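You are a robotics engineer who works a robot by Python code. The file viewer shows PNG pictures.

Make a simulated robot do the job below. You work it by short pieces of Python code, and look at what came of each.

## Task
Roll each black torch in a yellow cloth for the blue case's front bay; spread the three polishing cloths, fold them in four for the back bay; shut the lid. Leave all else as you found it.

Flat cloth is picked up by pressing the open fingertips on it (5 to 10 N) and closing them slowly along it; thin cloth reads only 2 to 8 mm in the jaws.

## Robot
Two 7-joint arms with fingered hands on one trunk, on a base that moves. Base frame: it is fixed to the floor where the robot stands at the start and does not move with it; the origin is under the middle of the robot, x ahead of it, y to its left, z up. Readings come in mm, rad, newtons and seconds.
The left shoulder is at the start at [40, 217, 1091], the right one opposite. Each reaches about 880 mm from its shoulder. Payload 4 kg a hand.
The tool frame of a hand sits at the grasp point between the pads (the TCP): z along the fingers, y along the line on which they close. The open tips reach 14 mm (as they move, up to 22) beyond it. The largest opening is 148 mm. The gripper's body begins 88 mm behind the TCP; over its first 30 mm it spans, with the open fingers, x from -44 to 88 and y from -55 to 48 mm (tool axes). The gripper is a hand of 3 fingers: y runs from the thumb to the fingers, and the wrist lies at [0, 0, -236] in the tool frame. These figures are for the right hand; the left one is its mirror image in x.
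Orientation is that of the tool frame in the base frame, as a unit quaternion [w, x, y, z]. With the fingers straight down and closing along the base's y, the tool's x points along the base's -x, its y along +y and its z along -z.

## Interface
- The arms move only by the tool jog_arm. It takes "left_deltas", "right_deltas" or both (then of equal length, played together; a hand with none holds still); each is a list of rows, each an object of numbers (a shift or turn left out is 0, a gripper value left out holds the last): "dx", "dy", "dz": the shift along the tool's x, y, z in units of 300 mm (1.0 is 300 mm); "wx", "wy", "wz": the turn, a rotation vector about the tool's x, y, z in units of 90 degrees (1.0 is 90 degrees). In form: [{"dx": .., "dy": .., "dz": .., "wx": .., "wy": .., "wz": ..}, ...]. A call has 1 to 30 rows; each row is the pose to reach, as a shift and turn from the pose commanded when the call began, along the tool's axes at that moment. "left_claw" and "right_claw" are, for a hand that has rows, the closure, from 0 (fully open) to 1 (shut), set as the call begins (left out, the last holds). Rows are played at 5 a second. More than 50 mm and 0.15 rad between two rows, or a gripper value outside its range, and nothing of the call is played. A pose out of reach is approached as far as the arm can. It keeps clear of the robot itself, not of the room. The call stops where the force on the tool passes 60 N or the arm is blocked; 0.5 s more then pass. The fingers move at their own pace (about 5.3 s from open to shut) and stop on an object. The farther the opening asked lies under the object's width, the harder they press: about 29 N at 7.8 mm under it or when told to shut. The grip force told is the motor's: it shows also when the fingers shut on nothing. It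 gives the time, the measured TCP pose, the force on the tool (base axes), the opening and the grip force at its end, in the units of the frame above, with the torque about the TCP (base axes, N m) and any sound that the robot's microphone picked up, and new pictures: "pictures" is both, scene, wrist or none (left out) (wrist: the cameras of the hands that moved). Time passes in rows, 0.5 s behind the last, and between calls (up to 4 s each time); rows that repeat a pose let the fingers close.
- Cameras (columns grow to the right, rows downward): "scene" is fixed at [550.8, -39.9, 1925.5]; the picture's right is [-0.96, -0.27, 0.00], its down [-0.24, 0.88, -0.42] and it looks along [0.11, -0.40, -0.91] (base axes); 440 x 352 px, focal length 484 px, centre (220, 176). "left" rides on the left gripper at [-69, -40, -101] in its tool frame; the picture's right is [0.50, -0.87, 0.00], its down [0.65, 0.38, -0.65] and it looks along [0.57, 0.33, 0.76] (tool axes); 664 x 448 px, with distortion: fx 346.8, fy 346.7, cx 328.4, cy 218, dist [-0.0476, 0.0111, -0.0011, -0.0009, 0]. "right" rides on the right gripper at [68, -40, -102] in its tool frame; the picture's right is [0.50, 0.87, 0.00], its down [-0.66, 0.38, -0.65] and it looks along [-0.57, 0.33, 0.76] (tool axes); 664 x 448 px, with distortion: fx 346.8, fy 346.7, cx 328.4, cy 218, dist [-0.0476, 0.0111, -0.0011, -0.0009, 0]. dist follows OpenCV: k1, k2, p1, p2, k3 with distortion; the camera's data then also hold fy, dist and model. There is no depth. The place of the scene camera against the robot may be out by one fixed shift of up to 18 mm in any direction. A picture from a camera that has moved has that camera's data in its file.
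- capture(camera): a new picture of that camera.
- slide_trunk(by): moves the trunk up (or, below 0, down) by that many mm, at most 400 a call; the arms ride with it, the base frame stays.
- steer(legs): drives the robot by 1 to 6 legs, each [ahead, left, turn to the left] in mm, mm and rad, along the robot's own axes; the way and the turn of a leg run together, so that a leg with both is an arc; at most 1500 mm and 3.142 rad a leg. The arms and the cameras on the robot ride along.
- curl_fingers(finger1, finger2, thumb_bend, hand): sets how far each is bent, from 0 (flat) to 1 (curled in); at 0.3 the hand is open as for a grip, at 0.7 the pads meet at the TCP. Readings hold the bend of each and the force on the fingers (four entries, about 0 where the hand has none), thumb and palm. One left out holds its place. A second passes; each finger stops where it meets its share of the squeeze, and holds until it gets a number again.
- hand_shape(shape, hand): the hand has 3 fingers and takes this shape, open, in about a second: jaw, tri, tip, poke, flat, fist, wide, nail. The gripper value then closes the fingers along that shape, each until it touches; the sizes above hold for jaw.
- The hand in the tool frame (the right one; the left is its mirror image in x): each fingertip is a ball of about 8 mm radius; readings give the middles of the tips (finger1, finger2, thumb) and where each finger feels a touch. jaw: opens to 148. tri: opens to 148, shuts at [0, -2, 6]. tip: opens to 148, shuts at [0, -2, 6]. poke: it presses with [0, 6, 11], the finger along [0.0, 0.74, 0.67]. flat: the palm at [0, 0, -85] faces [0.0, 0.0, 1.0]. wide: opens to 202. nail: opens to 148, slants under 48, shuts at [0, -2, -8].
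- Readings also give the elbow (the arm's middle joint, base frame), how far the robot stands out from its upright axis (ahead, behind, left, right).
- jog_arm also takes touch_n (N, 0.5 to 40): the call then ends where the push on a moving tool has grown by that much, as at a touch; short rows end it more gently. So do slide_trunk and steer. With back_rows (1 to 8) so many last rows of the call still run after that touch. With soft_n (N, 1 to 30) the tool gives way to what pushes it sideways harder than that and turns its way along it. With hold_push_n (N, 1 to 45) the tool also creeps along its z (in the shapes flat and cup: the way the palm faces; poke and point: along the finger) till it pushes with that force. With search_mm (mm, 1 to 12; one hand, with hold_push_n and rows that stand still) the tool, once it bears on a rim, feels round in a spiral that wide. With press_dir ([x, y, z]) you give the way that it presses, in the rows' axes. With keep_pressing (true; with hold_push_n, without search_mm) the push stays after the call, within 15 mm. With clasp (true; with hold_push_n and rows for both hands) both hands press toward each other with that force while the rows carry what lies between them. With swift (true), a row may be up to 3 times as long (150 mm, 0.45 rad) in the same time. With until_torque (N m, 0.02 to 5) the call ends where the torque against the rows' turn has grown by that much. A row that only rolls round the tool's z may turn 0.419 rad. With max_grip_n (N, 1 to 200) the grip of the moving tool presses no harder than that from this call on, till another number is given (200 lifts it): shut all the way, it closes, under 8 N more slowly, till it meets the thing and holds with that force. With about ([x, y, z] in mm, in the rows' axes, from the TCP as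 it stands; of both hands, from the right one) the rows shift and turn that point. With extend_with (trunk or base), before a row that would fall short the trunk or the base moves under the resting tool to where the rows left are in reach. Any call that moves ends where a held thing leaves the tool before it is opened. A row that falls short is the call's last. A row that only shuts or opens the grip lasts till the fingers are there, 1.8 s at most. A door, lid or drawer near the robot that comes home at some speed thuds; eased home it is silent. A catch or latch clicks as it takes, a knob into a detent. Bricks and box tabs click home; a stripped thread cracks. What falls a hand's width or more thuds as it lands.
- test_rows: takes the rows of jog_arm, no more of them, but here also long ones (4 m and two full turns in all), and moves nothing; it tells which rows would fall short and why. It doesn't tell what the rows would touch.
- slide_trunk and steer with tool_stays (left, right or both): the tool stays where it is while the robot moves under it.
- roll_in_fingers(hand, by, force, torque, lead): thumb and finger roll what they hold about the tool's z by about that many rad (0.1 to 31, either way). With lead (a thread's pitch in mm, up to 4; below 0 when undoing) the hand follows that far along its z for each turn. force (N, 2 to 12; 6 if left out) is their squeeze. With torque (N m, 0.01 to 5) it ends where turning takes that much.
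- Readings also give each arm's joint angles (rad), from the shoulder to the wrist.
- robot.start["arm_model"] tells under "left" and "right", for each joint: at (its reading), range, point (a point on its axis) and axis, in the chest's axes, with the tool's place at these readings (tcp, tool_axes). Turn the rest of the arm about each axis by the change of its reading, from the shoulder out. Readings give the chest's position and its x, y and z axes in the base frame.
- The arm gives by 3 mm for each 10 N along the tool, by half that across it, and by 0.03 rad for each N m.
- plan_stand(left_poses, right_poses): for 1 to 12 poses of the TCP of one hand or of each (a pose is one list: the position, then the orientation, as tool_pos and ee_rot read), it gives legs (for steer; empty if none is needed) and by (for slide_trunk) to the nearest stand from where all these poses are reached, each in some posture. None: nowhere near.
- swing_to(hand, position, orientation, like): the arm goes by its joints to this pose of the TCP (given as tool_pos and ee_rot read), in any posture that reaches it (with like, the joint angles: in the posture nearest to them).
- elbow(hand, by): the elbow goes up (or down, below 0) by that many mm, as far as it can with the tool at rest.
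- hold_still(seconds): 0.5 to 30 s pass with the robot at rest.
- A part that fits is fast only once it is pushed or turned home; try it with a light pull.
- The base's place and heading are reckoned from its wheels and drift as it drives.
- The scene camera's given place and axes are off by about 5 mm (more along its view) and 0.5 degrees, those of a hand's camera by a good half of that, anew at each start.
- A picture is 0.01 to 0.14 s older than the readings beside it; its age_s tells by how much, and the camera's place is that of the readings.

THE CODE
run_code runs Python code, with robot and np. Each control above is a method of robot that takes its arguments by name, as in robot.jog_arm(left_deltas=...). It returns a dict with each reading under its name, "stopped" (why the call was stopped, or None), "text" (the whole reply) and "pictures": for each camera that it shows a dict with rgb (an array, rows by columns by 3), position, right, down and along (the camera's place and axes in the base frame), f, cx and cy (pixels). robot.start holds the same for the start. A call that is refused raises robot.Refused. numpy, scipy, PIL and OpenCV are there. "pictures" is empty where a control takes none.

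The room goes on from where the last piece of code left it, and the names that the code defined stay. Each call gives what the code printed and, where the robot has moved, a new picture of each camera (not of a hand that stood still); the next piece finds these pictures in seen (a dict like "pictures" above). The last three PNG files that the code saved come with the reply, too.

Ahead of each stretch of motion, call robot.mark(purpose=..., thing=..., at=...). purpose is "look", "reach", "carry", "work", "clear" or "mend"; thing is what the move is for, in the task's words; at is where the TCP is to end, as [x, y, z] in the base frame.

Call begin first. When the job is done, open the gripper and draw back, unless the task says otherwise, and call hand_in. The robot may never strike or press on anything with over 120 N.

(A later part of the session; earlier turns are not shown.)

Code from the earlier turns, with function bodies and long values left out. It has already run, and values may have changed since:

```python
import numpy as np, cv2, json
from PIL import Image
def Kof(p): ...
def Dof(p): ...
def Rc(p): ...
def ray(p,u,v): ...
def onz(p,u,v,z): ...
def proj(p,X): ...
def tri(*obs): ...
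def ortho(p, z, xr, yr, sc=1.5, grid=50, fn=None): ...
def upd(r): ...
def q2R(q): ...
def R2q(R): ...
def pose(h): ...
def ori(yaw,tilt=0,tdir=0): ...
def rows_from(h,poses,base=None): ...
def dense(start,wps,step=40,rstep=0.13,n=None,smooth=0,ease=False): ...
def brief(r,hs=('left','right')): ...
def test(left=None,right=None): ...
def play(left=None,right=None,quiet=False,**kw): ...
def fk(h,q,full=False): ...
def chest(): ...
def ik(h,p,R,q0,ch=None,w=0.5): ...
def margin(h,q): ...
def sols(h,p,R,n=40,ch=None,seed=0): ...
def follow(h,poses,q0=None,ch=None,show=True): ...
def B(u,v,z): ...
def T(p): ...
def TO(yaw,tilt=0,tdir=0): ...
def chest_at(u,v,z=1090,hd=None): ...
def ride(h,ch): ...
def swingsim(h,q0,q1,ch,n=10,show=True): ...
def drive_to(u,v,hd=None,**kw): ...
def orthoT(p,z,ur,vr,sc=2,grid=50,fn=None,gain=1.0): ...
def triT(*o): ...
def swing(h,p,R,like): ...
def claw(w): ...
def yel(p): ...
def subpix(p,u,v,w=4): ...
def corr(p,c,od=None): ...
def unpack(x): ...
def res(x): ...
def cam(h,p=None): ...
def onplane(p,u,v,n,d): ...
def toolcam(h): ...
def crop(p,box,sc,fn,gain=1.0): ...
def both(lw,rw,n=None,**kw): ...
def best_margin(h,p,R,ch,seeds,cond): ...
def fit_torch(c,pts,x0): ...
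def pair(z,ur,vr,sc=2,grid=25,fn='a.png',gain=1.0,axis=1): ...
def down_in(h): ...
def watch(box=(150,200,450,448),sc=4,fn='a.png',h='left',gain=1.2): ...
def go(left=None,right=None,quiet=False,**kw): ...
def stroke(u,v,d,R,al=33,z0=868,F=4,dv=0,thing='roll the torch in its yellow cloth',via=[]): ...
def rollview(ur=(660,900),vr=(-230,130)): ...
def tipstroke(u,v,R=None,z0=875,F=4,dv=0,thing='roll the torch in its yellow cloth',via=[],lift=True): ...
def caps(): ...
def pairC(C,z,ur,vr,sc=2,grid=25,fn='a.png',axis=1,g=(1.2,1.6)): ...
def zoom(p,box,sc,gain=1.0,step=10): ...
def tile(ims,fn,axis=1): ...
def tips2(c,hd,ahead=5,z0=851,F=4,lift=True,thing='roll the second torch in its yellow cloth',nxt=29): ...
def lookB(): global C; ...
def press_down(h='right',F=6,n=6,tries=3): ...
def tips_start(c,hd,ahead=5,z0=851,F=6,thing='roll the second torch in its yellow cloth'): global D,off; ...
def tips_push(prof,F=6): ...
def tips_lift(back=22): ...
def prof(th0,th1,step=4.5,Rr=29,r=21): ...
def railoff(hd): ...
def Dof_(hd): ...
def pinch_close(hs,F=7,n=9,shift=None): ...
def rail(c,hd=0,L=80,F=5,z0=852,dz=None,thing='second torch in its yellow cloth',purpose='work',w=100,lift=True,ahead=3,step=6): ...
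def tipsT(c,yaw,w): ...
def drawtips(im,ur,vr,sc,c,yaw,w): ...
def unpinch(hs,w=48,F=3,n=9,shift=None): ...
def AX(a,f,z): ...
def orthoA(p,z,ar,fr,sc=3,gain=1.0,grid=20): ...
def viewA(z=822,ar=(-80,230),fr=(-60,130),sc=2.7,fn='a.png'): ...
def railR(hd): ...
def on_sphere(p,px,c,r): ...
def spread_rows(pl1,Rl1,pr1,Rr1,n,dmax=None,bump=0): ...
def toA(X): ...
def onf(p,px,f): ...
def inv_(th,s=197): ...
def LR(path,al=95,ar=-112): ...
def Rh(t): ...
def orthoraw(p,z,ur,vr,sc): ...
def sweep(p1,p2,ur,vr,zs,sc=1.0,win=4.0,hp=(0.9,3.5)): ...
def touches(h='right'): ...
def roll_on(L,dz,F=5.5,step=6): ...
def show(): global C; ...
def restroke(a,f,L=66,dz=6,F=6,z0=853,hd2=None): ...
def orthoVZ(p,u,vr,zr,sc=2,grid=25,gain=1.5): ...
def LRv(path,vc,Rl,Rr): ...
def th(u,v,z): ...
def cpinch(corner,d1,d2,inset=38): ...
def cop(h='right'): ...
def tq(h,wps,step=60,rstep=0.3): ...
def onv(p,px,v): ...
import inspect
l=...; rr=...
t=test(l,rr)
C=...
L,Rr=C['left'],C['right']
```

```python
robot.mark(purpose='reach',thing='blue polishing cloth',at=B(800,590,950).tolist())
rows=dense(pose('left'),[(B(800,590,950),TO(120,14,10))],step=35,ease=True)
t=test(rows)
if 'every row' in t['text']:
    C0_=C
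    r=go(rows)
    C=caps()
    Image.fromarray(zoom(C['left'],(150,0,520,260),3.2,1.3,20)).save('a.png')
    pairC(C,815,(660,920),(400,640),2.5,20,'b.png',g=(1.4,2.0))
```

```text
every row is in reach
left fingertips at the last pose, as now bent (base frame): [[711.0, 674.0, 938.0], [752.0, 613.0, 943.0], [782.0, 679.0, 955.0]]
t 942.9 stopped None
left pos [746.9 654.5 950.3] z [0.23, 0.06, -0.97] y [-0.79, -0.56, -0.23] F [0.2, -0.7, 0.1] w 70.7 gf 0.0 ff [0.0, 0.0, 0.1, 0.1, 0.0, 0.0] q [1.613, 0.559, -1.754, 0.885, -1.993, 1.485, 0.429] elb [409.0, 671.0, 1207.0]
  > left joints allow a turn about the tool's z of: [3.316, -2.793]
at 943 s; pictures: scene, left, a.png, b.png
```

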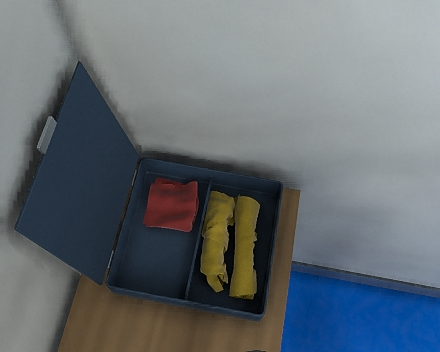

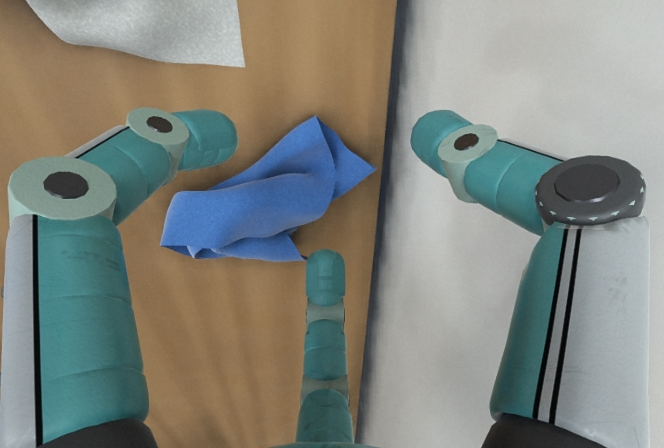

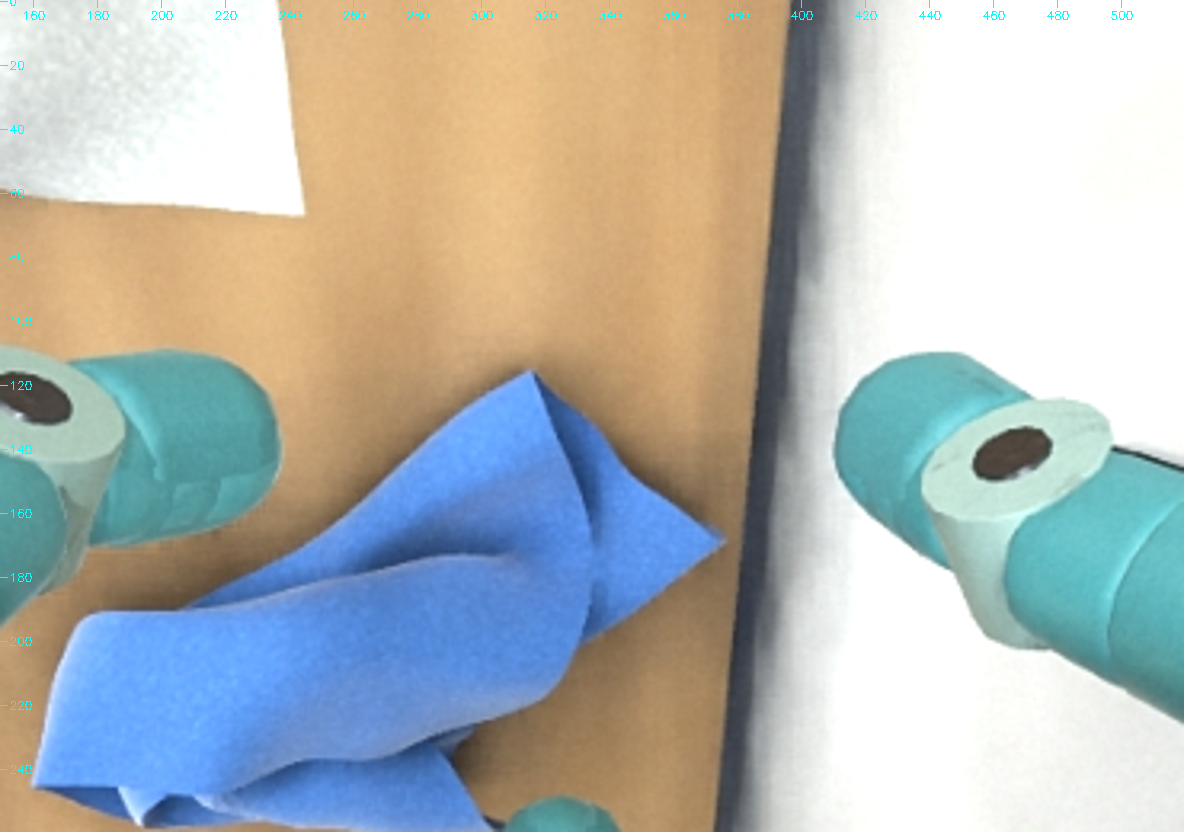

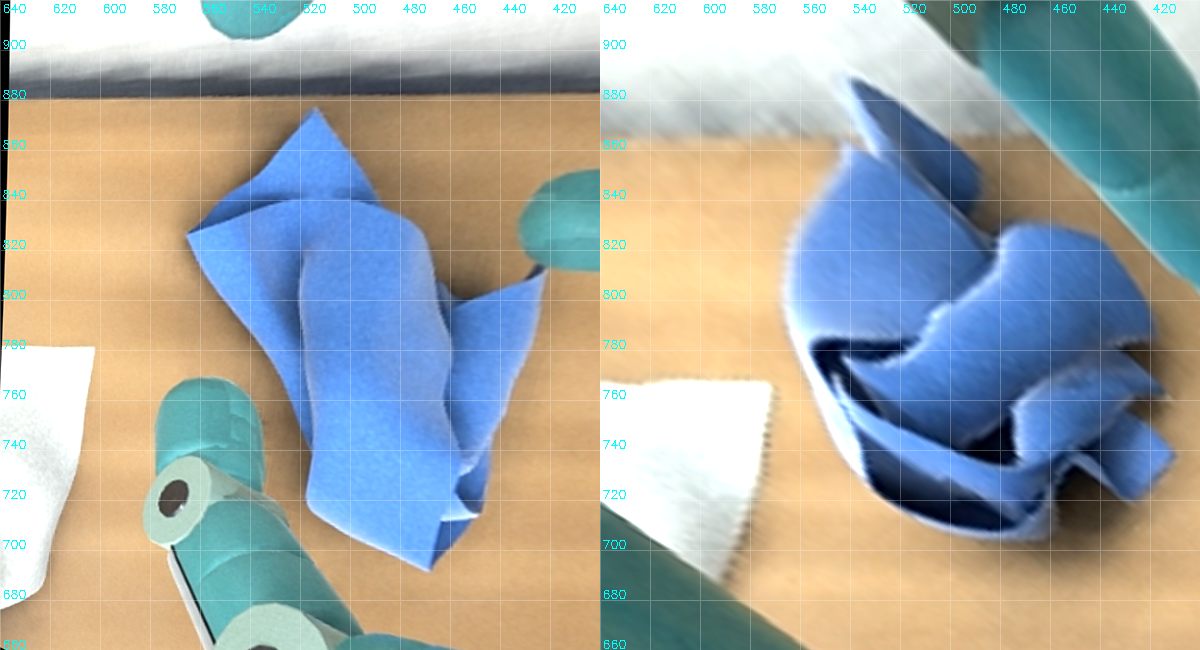

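```python
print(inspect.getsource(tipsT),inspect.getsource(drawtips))
Rr=C['right']
for p in [(366,327),(380,332),(400,333),(430,335),(377,318),(395,321),(410,321),(380,330)]:
    print(p,[np.round(T(onz(Rr,*p,z)))[:2].tolist() for z in (802,810,818)])
ur,vr,sc=(690,860),(380,520),5
im=orthoT(C0_['left'],815,ur,vr,sc,10,None,1.4)
im2=zoom(Rr,(350,295,465,385),7,2.3,10)
tile([im,im2],'a.png')
```

```text
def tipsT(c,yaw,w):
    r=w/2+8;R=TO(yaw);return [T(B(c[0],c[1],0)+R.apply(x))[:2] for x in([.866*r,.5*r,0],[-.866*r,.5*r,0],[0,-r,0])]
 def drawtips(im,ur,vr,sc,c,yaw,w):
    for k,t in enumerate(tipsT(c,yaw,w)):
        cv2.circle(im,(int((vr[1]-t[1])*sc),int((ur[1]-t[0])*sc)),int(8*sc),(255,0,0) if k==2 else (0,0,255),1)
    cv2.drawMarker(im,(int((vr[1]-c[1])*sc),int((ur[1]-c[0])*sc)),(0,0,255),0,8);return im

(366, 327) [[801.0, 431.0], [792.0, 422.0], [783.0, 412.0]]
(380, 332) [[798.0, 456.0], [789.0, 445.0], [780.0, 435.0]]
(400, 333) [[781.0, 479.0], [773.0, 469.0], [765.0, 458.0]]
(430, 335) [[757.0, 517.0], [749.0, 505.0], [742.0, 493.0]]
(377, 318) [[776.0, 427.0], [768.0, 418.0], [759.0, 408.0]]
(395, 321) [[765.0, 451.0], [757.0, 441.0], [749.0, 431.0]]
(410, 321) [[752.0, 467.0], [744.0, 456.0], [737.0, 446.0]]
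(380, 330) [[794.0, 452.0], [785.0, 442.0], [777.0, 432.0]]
at 943 s; pictures: a.png
```

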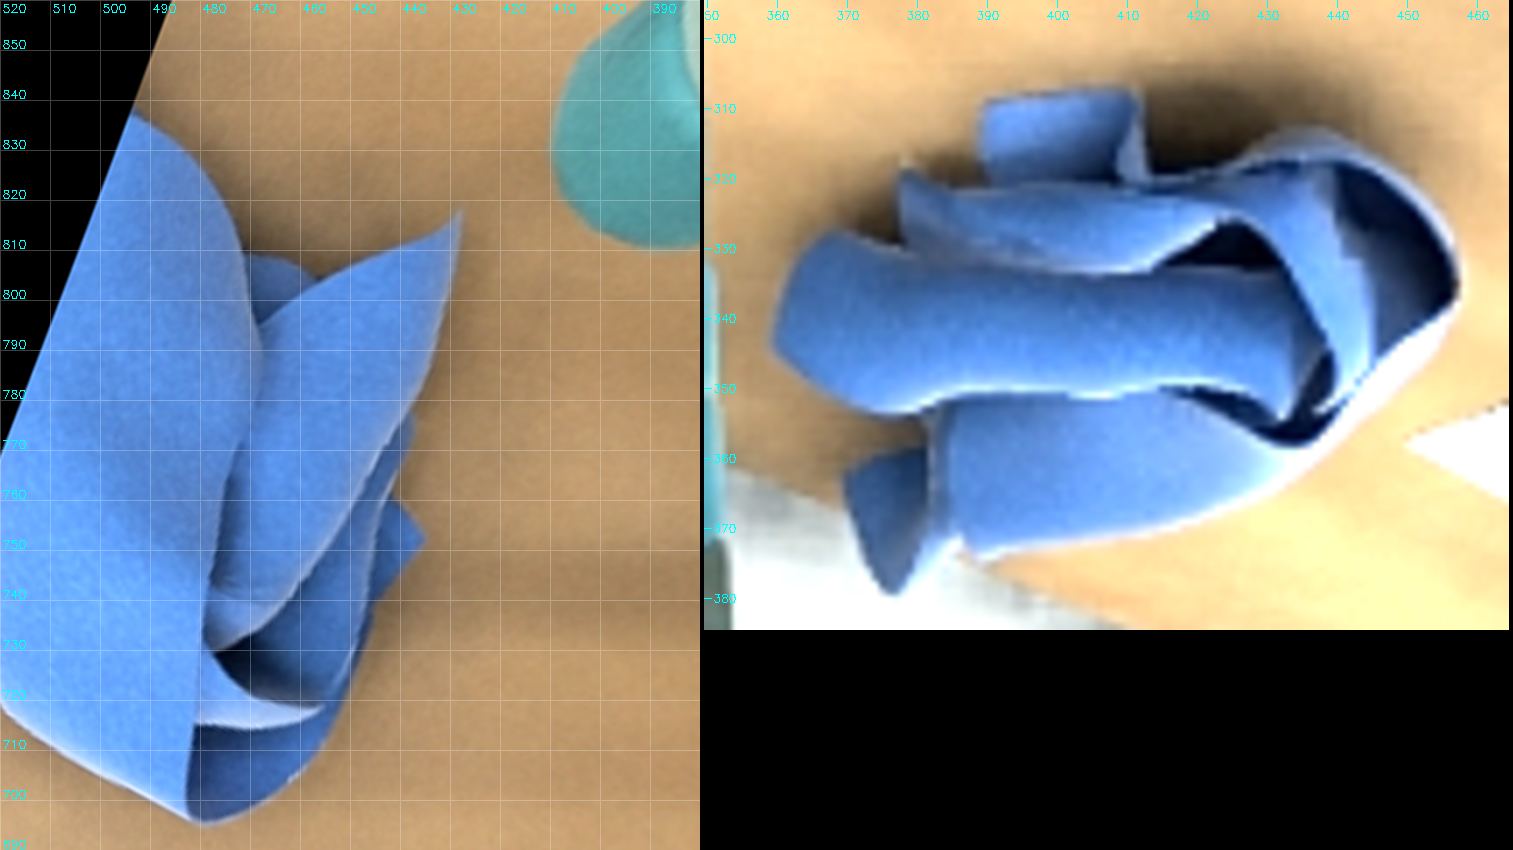

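```python
L0,L1=C0_['left'],C['left']
for a,b in [((240,98),(160,246)),((247,27),(178,192)),((265,87),(187,246)),((283,116),(195,258)),((285,84),(211,249)),((409,98),(305,259)),((362,66),(287,234))]:
    print(a,b,triT((L0,*a),(L1,*b)))
print(triT((L0,240,98),(L1,160,246),(Rr,457,335)))
ims=[orthoT(p,z,(670,770),(440,540),4,10,None,1.4) for p,z in((L0,835),(L1,835),(L0,815),(L1,815))]
tile(ims,'a.png')
```

```text
(240, 98) (160, 246) (array([700.2, 487.6, 839. ]), [0.1, 0.1])
(247, 27) (178, 192) (array([722.3, 522.6, 824.5]), [1.1, 1.1])
(265, 87) (187, 246) (array([719.9, 489.2, 845.6]), [0.7, 0.7])
(283, 116) (195, 258) (array([719.6, 461.1, 829.6]), [0.6, 0.6])
(285, 84) (211, 249) (array([734.6, 486.5, 849.6]), [2.7, 2.7])
(409, 98) (305, 259) (array([811.9, 435.1, 827.8]), [1.8, 1.8])
(362, 66) (287, 234) (array([791.5, 469.1, 825.5]), [5.0, 5.0])
(array([700.4, 487.4, 838.9]), [0.4, 0.1, 0.5])
at 943 s; pictures: a.png
```

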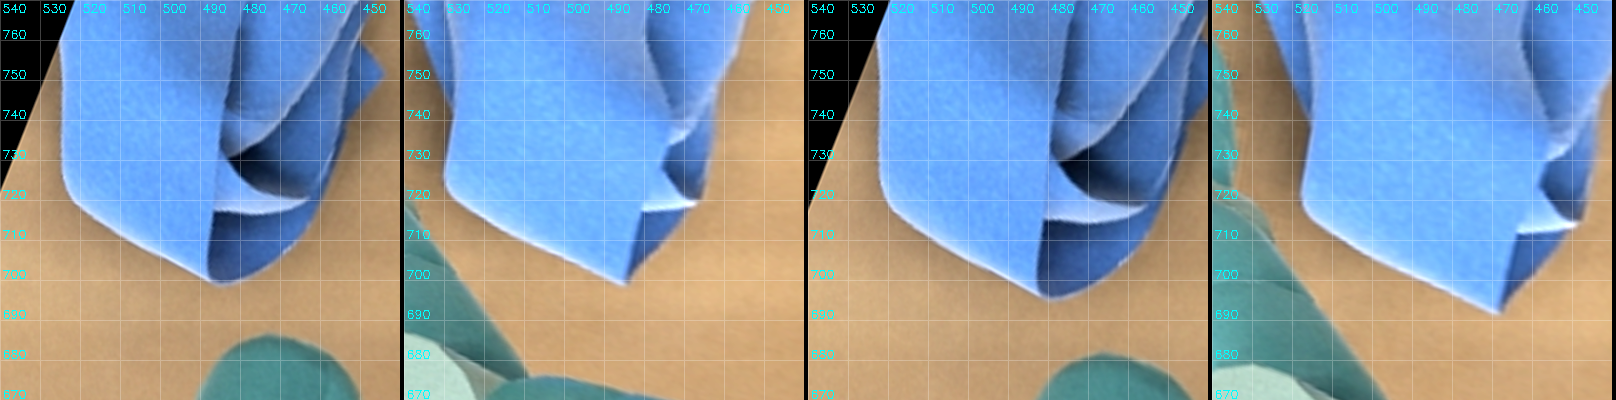

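```python
robot.mark(purpose='reach',thing='blue polishing cloth',at=B(706,490,836).tolist())
R=TO(120)
rows=dense(pose('left'),[(B(712,498,895),R),(B(706,490,865),R),(B(706,490,836),R)],step=25,smooth=1,ease=True)
t=test(rows)
if 'every row' in t['text']:
    r=go(rows,left_claw=claw(42))
    C=caps()
    tile([np.clip(C['left']['rgb']*1.3,0,255).astype(np.uint8),zoom(C['right'],(345,280,505,400),4,2.2,20)],'a.png')
```

```text
every row is in reach
left fingertips at the last pose, as now bent (base frame): [[623.0, 567.0, 831.0], [665.0, 506.0, 830.0], [697.0, 573.0, 830.0]]
t 946.2 stopped None
left pos [661.8 548.8 836.4] z [0.0, -0.0, -1.0] y [-0.82, -0.57, -0.0] F [-0.4, 0.1, 0.4] w 42.6 gf 0.1 ff [0.0, 0.1, 0.0, 0.1, 0.0, 0.0] q [1.454, 0.525, -1.78, 1.155, -2.004, 1.52, 0.714] elb [412.0, 661.0, 1154.0]
  > left joints allow a turn about the tool's z of: [3.665, -2.618]
at 946 s; pictures: scene, left, a.png
```

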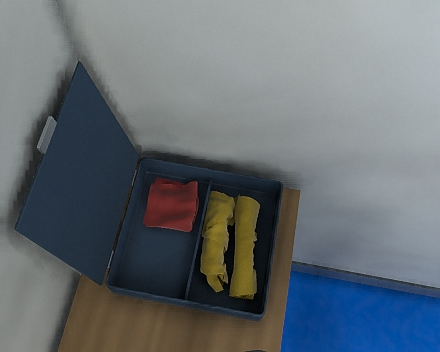

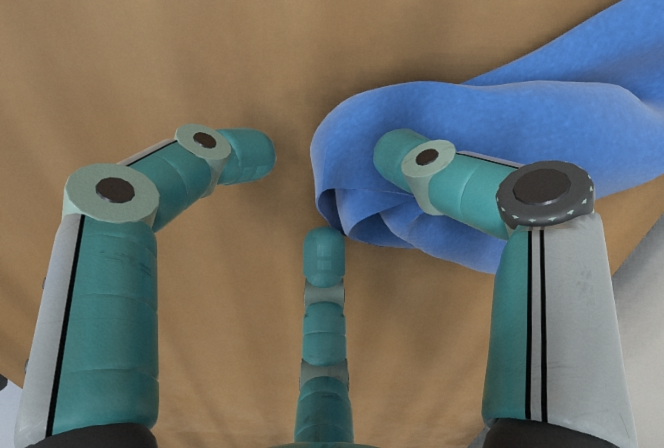

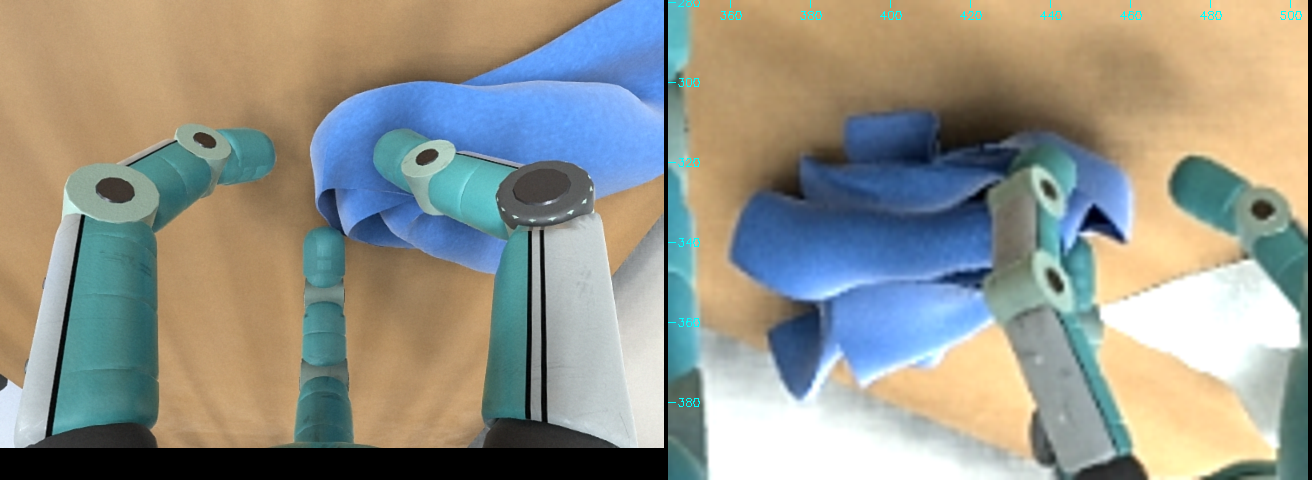

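```python
R=TO(120)
r=play([(B(706,490,834),R),(B(706,490,832),R)]+[(B(706,490,831),R)]*7,left_claw=1.0,quiet=True);brief(r,['left'])
C=caps()
tile([np.clip(C['left']['rgb']*1.3,0,255).astype(np.uint8),zoom(C['right'],(345,280,505,400),4,2.2,20)],'a.png')
```

```text
t 948.5 stopped None
left pos [661.5 548.1 831.3] z [0.0, -0.0, -1.0] y [-0.82, -0.57, -0.0] F [0.0, 0.2, 0.0] w 0.0 gf 28.7 ff [0.1, 0.0, 0.1, 0.1, 0.0, 0.0] q [1.443, 0.522, -1.78, 1.15, -2.005, 1.511, 0.717] elb [413.0, 660.0, 1151.0]
  > left joints allow a turn about the tool's z of: [3.665, -2.618]
at 948 s; pictures: scene, left, a.png
```

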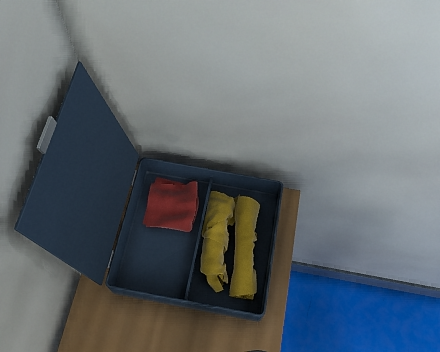

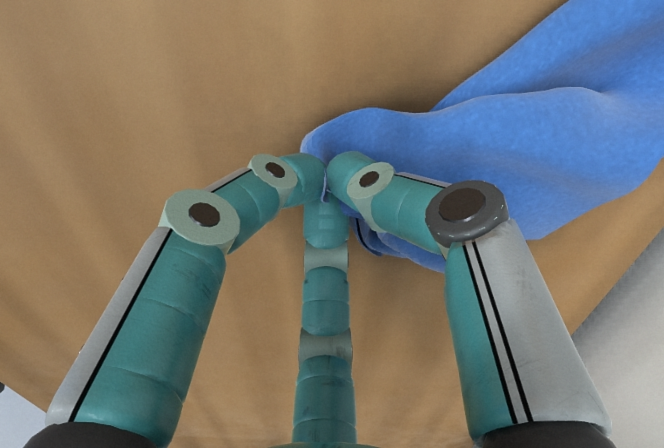

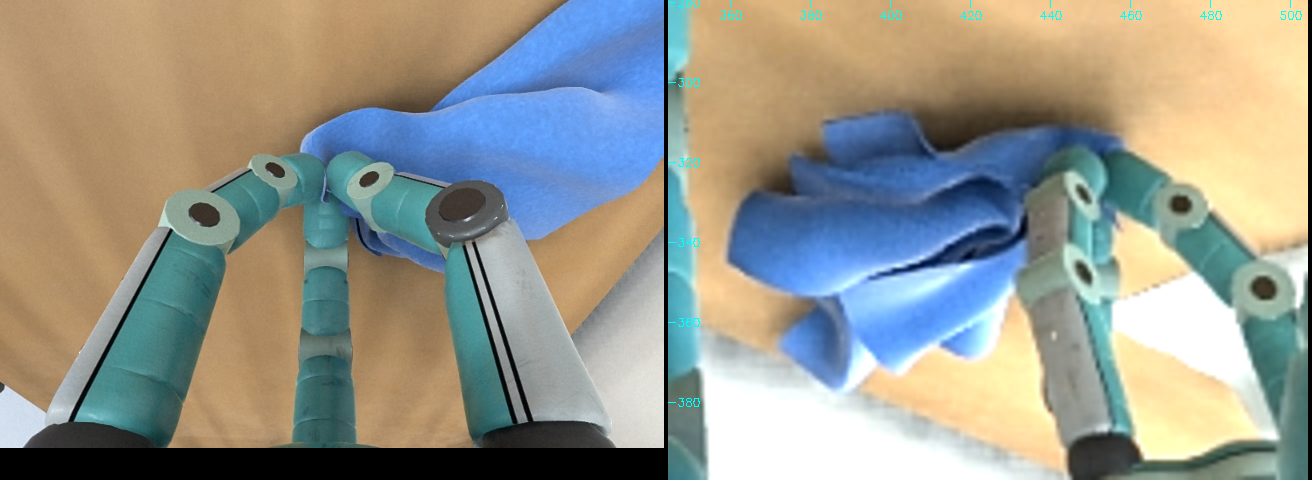

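```python
robot.mark(purpose='work',thing='blue polishing cloth',at=B(660,430,1095).tolist())
rows=dense(pose('left'),[(B(706,486,900),TO(120)),(B(690,465,1010),TO(115)),(B(660,430,1095),TO(110))],step=30,smooth=1,ease=True)
t=test(rows)
if 'every row' in t['text']:
    r=go(rows)
    C=caps()
    tile([np.clip(C['left']['rgb']*1.3,0,255).astype(np.uint8),np.clip(C['right']['rgb']*1.8,0,255).astype(np.uint8)],'a.png')
```

```text
every row is in reach
left fingertips at the last pose, as now bent (base frame): [[616.0, 488.0, 1087.0], [621.0, 475.0, 1087.0], [630.0, 488.0, 1088.0]]
t 951.4 stopped None
left pos [ 622.   484.  1095.6] z [-0.0, 0.0, -1.0] y [-0.91, -0.41, 0.0] F [-0.2, 0.7, -0.5] w 0.0 gf 29.2 ff [0.0, 0.0, 0.0, 0.0, 0.0, 0.1] q [1.951, 0.511, -1.787, 1.401, -1.885, 1.958, 0.557] elb [397.0, 655.0, 1317.0]
  > left joints allow a turn about the tool's z of: [3.491, -2.967]
at 952 s; pictures: scene, left, a.png
```

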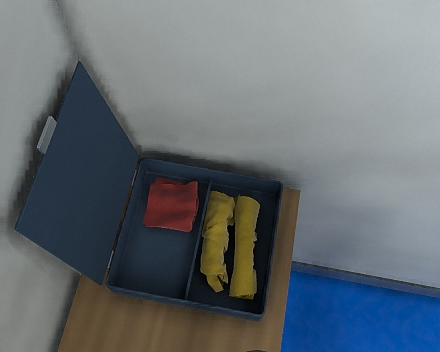

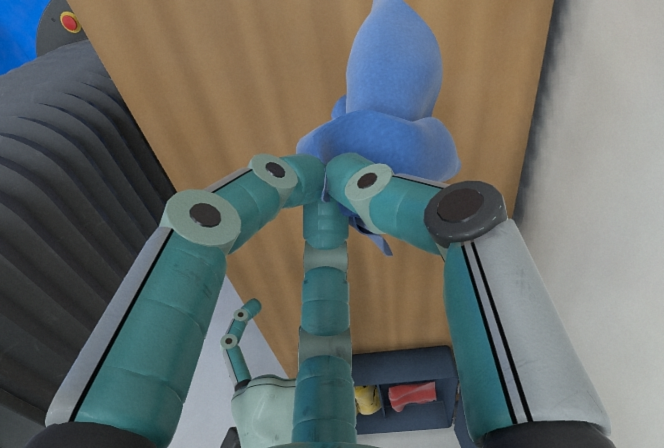

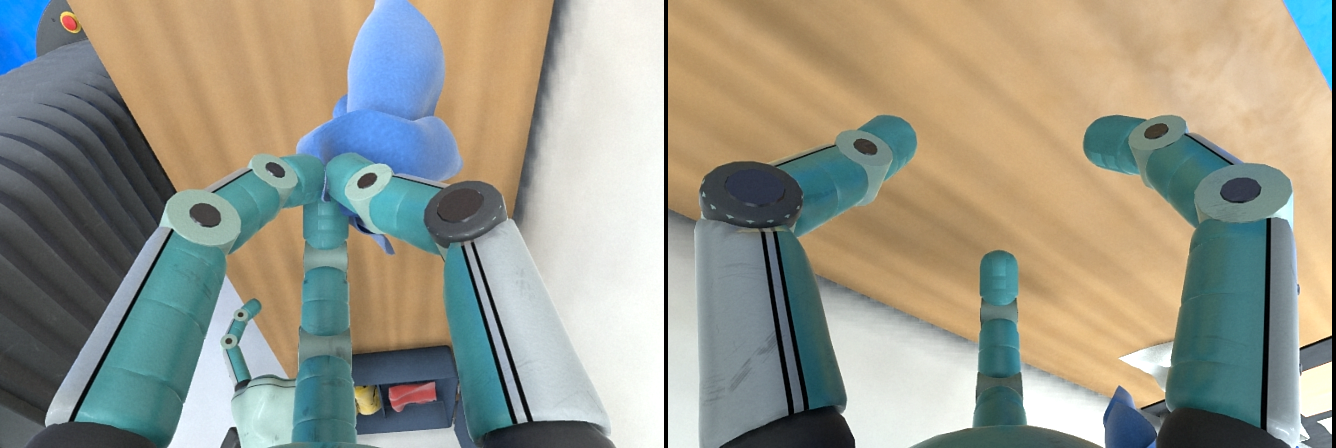

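```python
robot.mark(purpose='work',thing='blue polishing cloth',at=B(610,270,1095).tolist())
l,rr=both([(B(610,270,1095),TO(110))],[(B(570,30,930),TO(50,24,80))],step=30,ease=True)
t=test(l,rr)
if 'every row' in t['text']:
    r=go(l,rr)
    C=caps()
    tile([np.clip(C['left']['rgb']*1.3,0,255).astype(np.uint8),np.rot90(np.clip(C['right']['rgb']*1.8,0,255).astype(np.uint8),2)],'a.png')
```

```text
every row is in reach
left fingertips at the last pose, as now bent (base frame): [[580.0, 325.0, 1086.0], [585.0, 312.0, 1086.0], [593.0, 325.0, 1087.0]]
right fingertips at the last pose, as now bent (base frame): [[527.0, 65.0, 916.0], [568.0, 120.0, 942.0], [600.0, 58.0, 916.0]]
t 954.6 stopped None
left pos [ 584.8  320.9 1094.3] z [-0.0, -0.0, -1.0] y [-0.91, -0.42, 0.0] F [-0.1, 0.0, -1.1] w 0.0 gf 29.3 ff [0.0, 0.0, 0.1, 0.0, 0.0, 0.1] q [1.911, 0.239, -1.663, 1.477, -1.869, 1.934, 0.942] elb [436.0, 562.0, 1317.0]
right pos [564.5  78.2 930.3] z [0.04, 0.4, -0.91] y [-0.82, 0.53, 0.2] F [0.5, 0.4, 0.3] w 69.2 gf 0.0 ff [0.0, 0.1, 0.0, 0.0, 0.0, 0.2] q [1.189, 1.005, -1.215, 1.948, 2.044, -1.552, -1.101] elb [373.0, -230.0, 1127.0]
  > left joints allow a turn about the tool's z of: [3.84, -2.618]
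  > right joints allow a turn about the tool's z of: [4.538, -2.443]
at 955 s; pictures: scene, right, left, a.png
```

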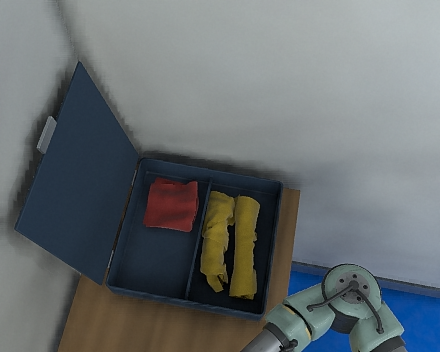

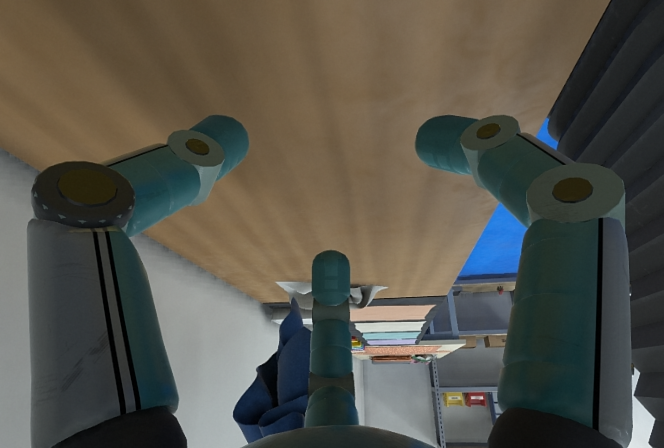

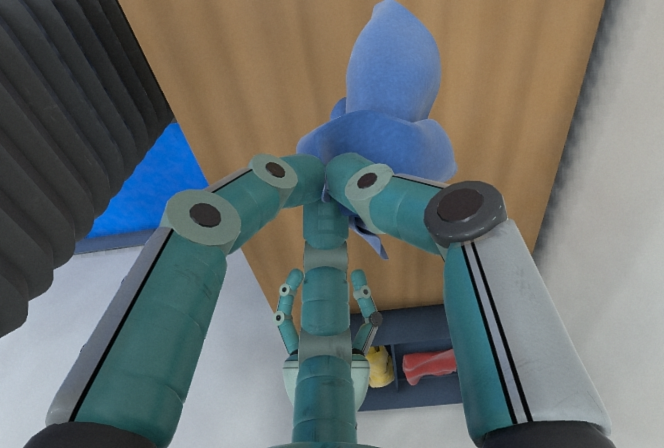

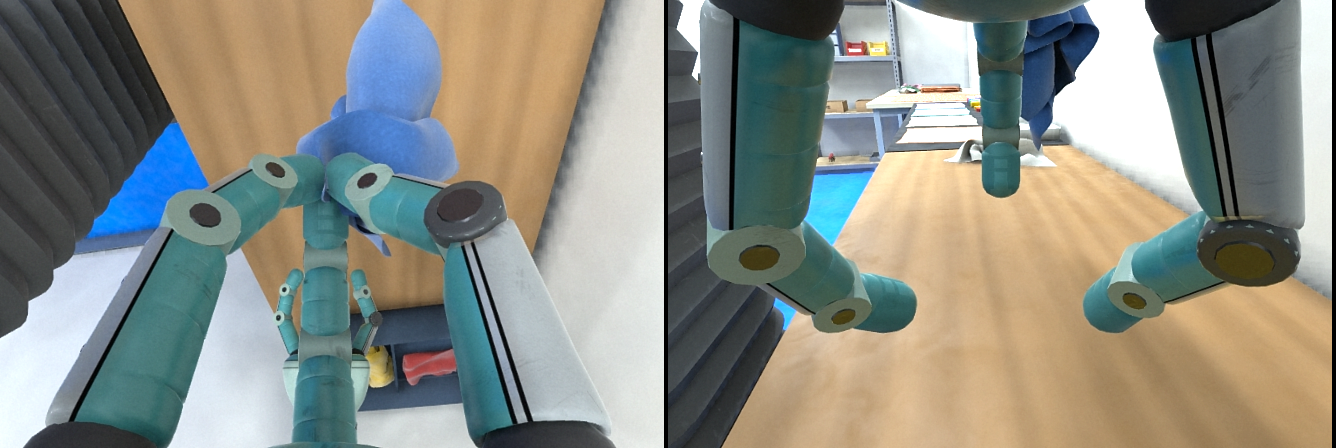

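```python
tile([np.rot90(zoom(C['right'],(215,270,365,448),4.5,3.0,20),2),zoom(C['left'],(280,0,480,270),3,1.3,20)],'a.png')
print(triT((C['right'],295,298),(C['left'],388,-2)),onv(C['right'],(295,298),290),onv(C['right'],(233,415),260),triT((C['right'],233,415),(C['left'],388,260)))
```

```text
(array([658. , 299.1, 905.1]), [3.6, 3.6]) [651.8, 290.0, 906.8] [698.7, 260.0, 1021.3] (array([ 640.2,  132.3, 1008.7]), [3.3, 3.3])
at 955 s; pictures: a.png
```

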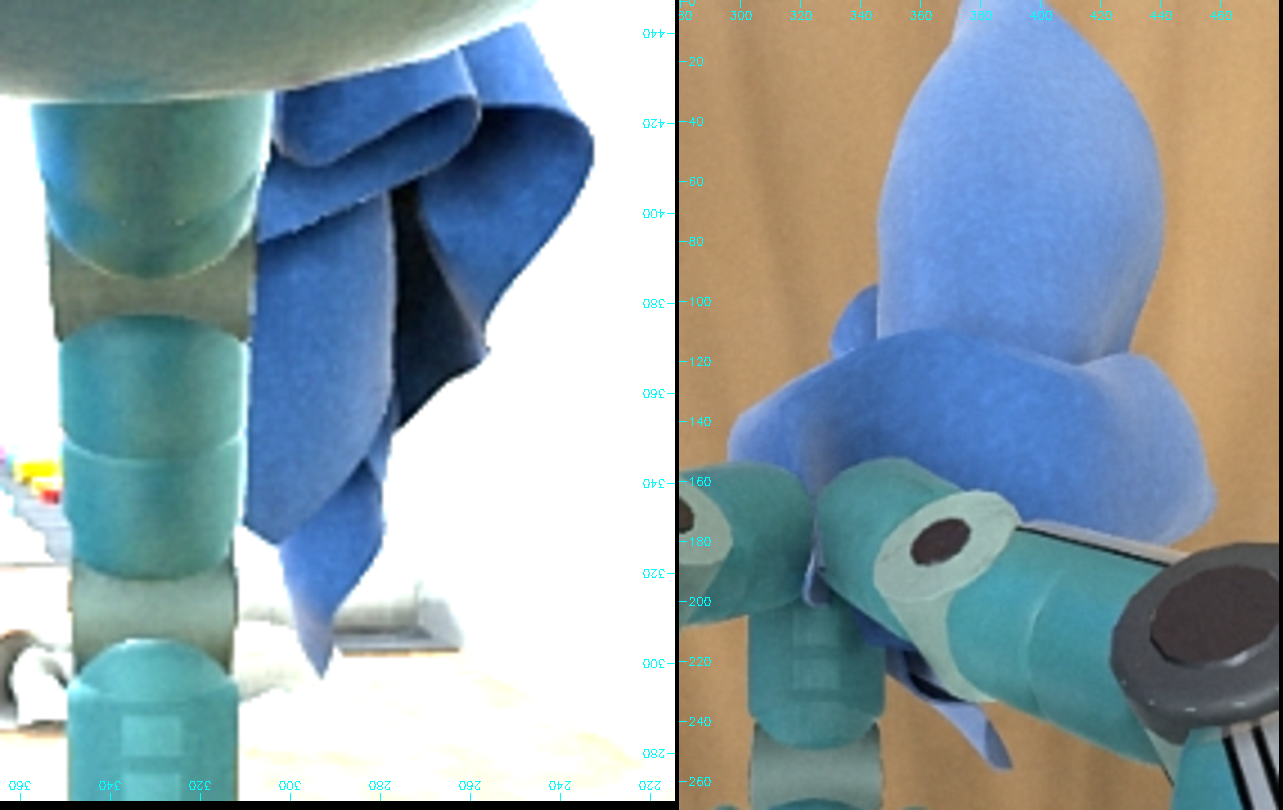

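```python
robot.mark(purpose='work',thing='blue polishing cloth',at=B(560,225,828).tolist())
R=TO(110)
rows=dense(pose('left'),[(B(600,385,1040),R),(B(600,392,995),R),(B(592,355,955),R),(B(574,280,875),R),(B(560,225,828),R)],step=22,smooth=1,ease=True)
t=test(rows)
if 'every row' in t['text']:
    r=go(rows)
    C=caps()
    tile([np.clip(C['left']['rgb']*1.3,0,255).astype(np.uint8),np.rot90(np.clip(C['right']['rgb']*1.8,0,255).astype(np.uint8),2)],'a.png')
```

```text
every row is in reach
left fingertips at the last pose, as now bent (base frame): [[534.0, 277.0, 819.0], [539.0, 264.0, 819.0], [548.0, 277.0, 820.0]]
t 959.7 stopped None
left pos [538.6 272.3 827.7] z [-0.0, 0.01, -1.0] y [-0.91, -0.42, -0.0] F [-0.2, 1.0, 0.6] w 0.0 gf 28.9 ff [0.0, 0.1, 0.1, 0.1, 0.0, 0.0] q [1.414, 0.148, -1.789, 1.593, -2.213, 1.599, 1.351] elb [457.0, 532.0, 1136.0]
  > left joints allow a turn about the tool's z of: [4.538, -2.094]
at 960 s; pictures: scene, left, a.png
```

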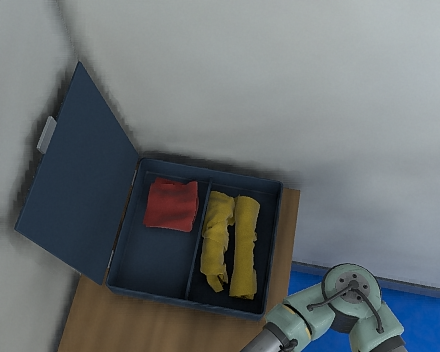

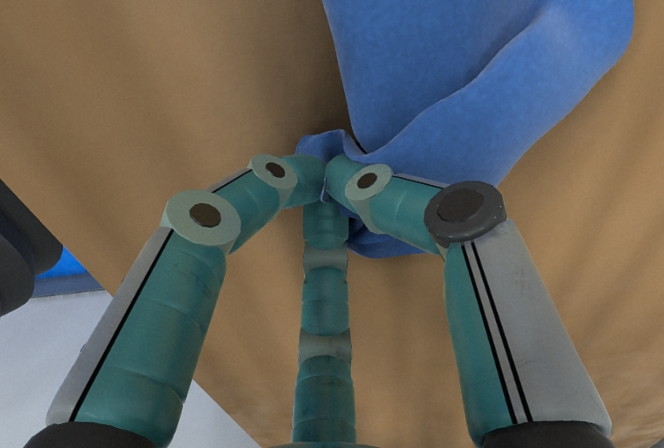

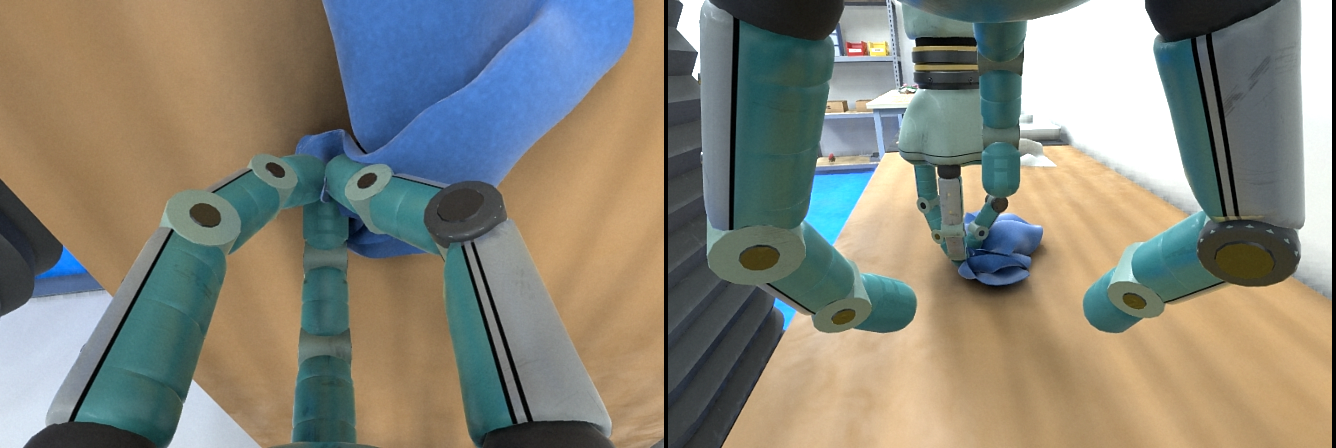

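```python
robot.mark(purpose='reach',thing='blue polishing cloth',at=B(610,400,960).tolist())
R=TO(110)
rows=[pose('left')]*3+dense(pose('left'),[(B(556,226,880),R),(B(580,300,945),R),(B(610,400,960),R)],step=30,smooth=1,ease=True)
t=test(rows)
if 'every row' in t['text']:
    r=go(rows,left_claw=claw(44))
    C=caps()
    tile([np.clip(C['left']['rgb']*1.3,0,255).astype(np.uint8),np.rot90(zoom(C['right'],(230,140,400,260),4,2.2,20),2)],'a.png')
    orthoT(C['left'],810,(500,720),(180,460),4,20,'b.png',1.3)
```

```text
every row is in reach
left fingertips at the last pose, as now bent (base frame): [[569.0, 456.0, 951.0], [574.0, 442.0, 952.0], [582.0, 455.0, 953.0]]
t 963.5 stopped None
left pos [573.6 452.1 959.8] z [-0.0, -0.0, -1.0] y [-0.91, -0.42, 0.0] F [-0.6, 0.2, -0.2] w 43.7 gf 0.0 ff [0.0, 0.1, 0.0, 0.0, 0.0, 0.0] q [1.693, 0.574, -1.756, 1.726, -2.016, 1.721, 0.955] elb [404.0, 677.0, 1233.0]
  > left joints allow a turn about the tool's z of: [4.014, -2.618]
at 964 s; pictures: scene, left, a.png, b.png
```

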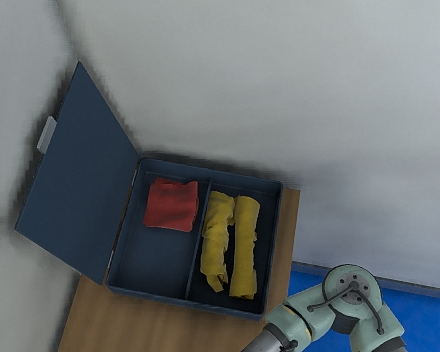

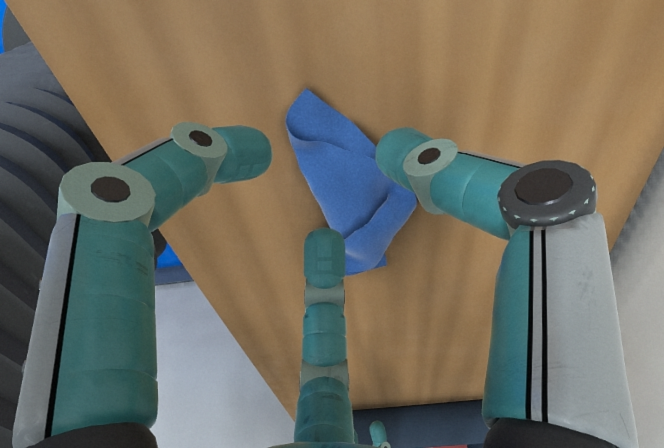

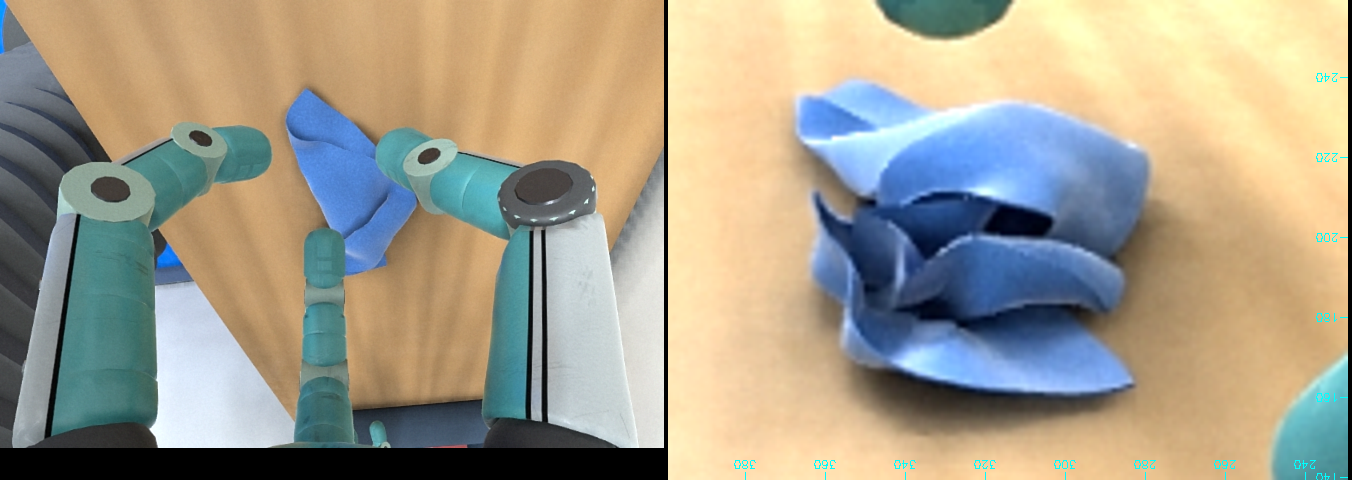

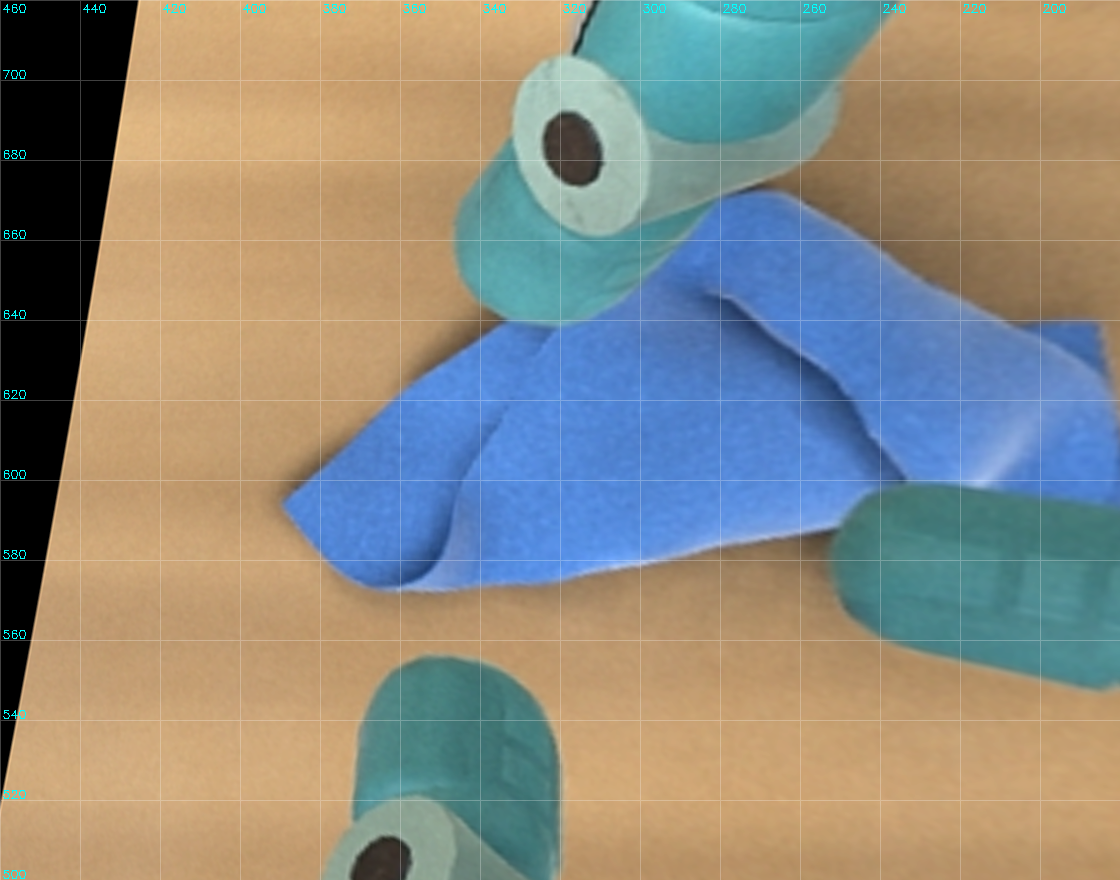

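```python
L,Rr=C['left'],C['right']
print(triT((L,306,88),(Rr,353,239)),triT((L,287,125),(Rr,367,233)),triT((L,387,266),(Rr,283,163)))
ur,vr,sc=(550,670),(300,420),6
im=orthoT(L,806,ur,vr,sc,10,None,1.3)
drawtips(im,ur,vr,sc,(602,361),185,30)
tile([im,zoom(L,(270,75,400,200),5.5,1.4,10)],'a.png')
```

```text
(array([593.7, 386.4, 801.7]), [0.4, 0.4]) (array([572.2, 361. , 804.3]), [0.3, 0.3]) (array([639.4, 178. , 804.7]), [1.3, 1.3])
at 964 s; pictures: a.png
```

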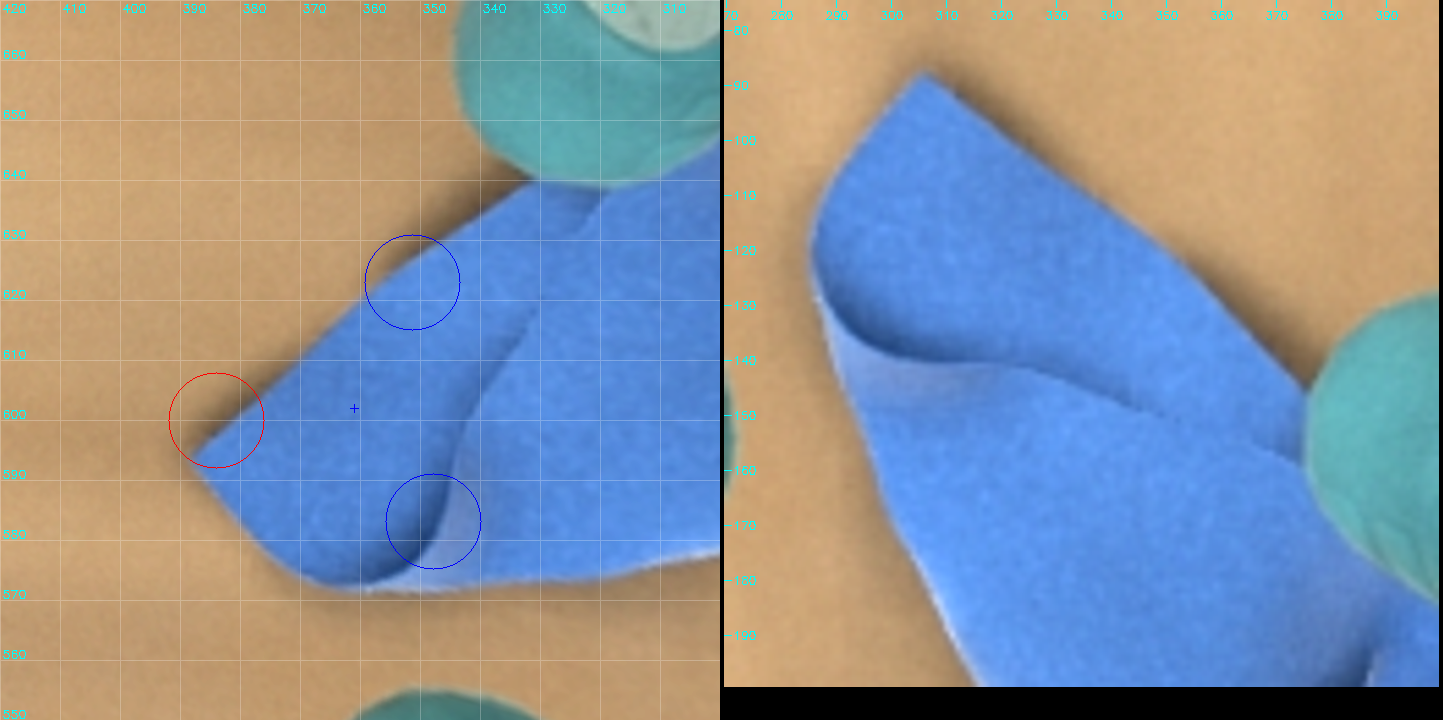

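```python
ur,vr,sc=(530,680),(140,290),5
tile([orthoT(Rr,805,ur,vr,sc,10,None,2.2),orthoT(L,805,ur,vr,sc,10,None,1.4)],'a.png')
for a,b in [((388,250),(285,188)),((417,200),(279,218)),((372,268),(305,181))]: print(triT((L,*a),(Rr,*b)))
```

```text
(array([643.9, 210.6, 812. ]), [1.2, 1.2])
(array([671.7, 274.6, 814. ]), [0.6, 0.6])
(array([621.9, 192.8, 817.4]), [2.0, 2.0])
at 964 s; pictures: a.png
```

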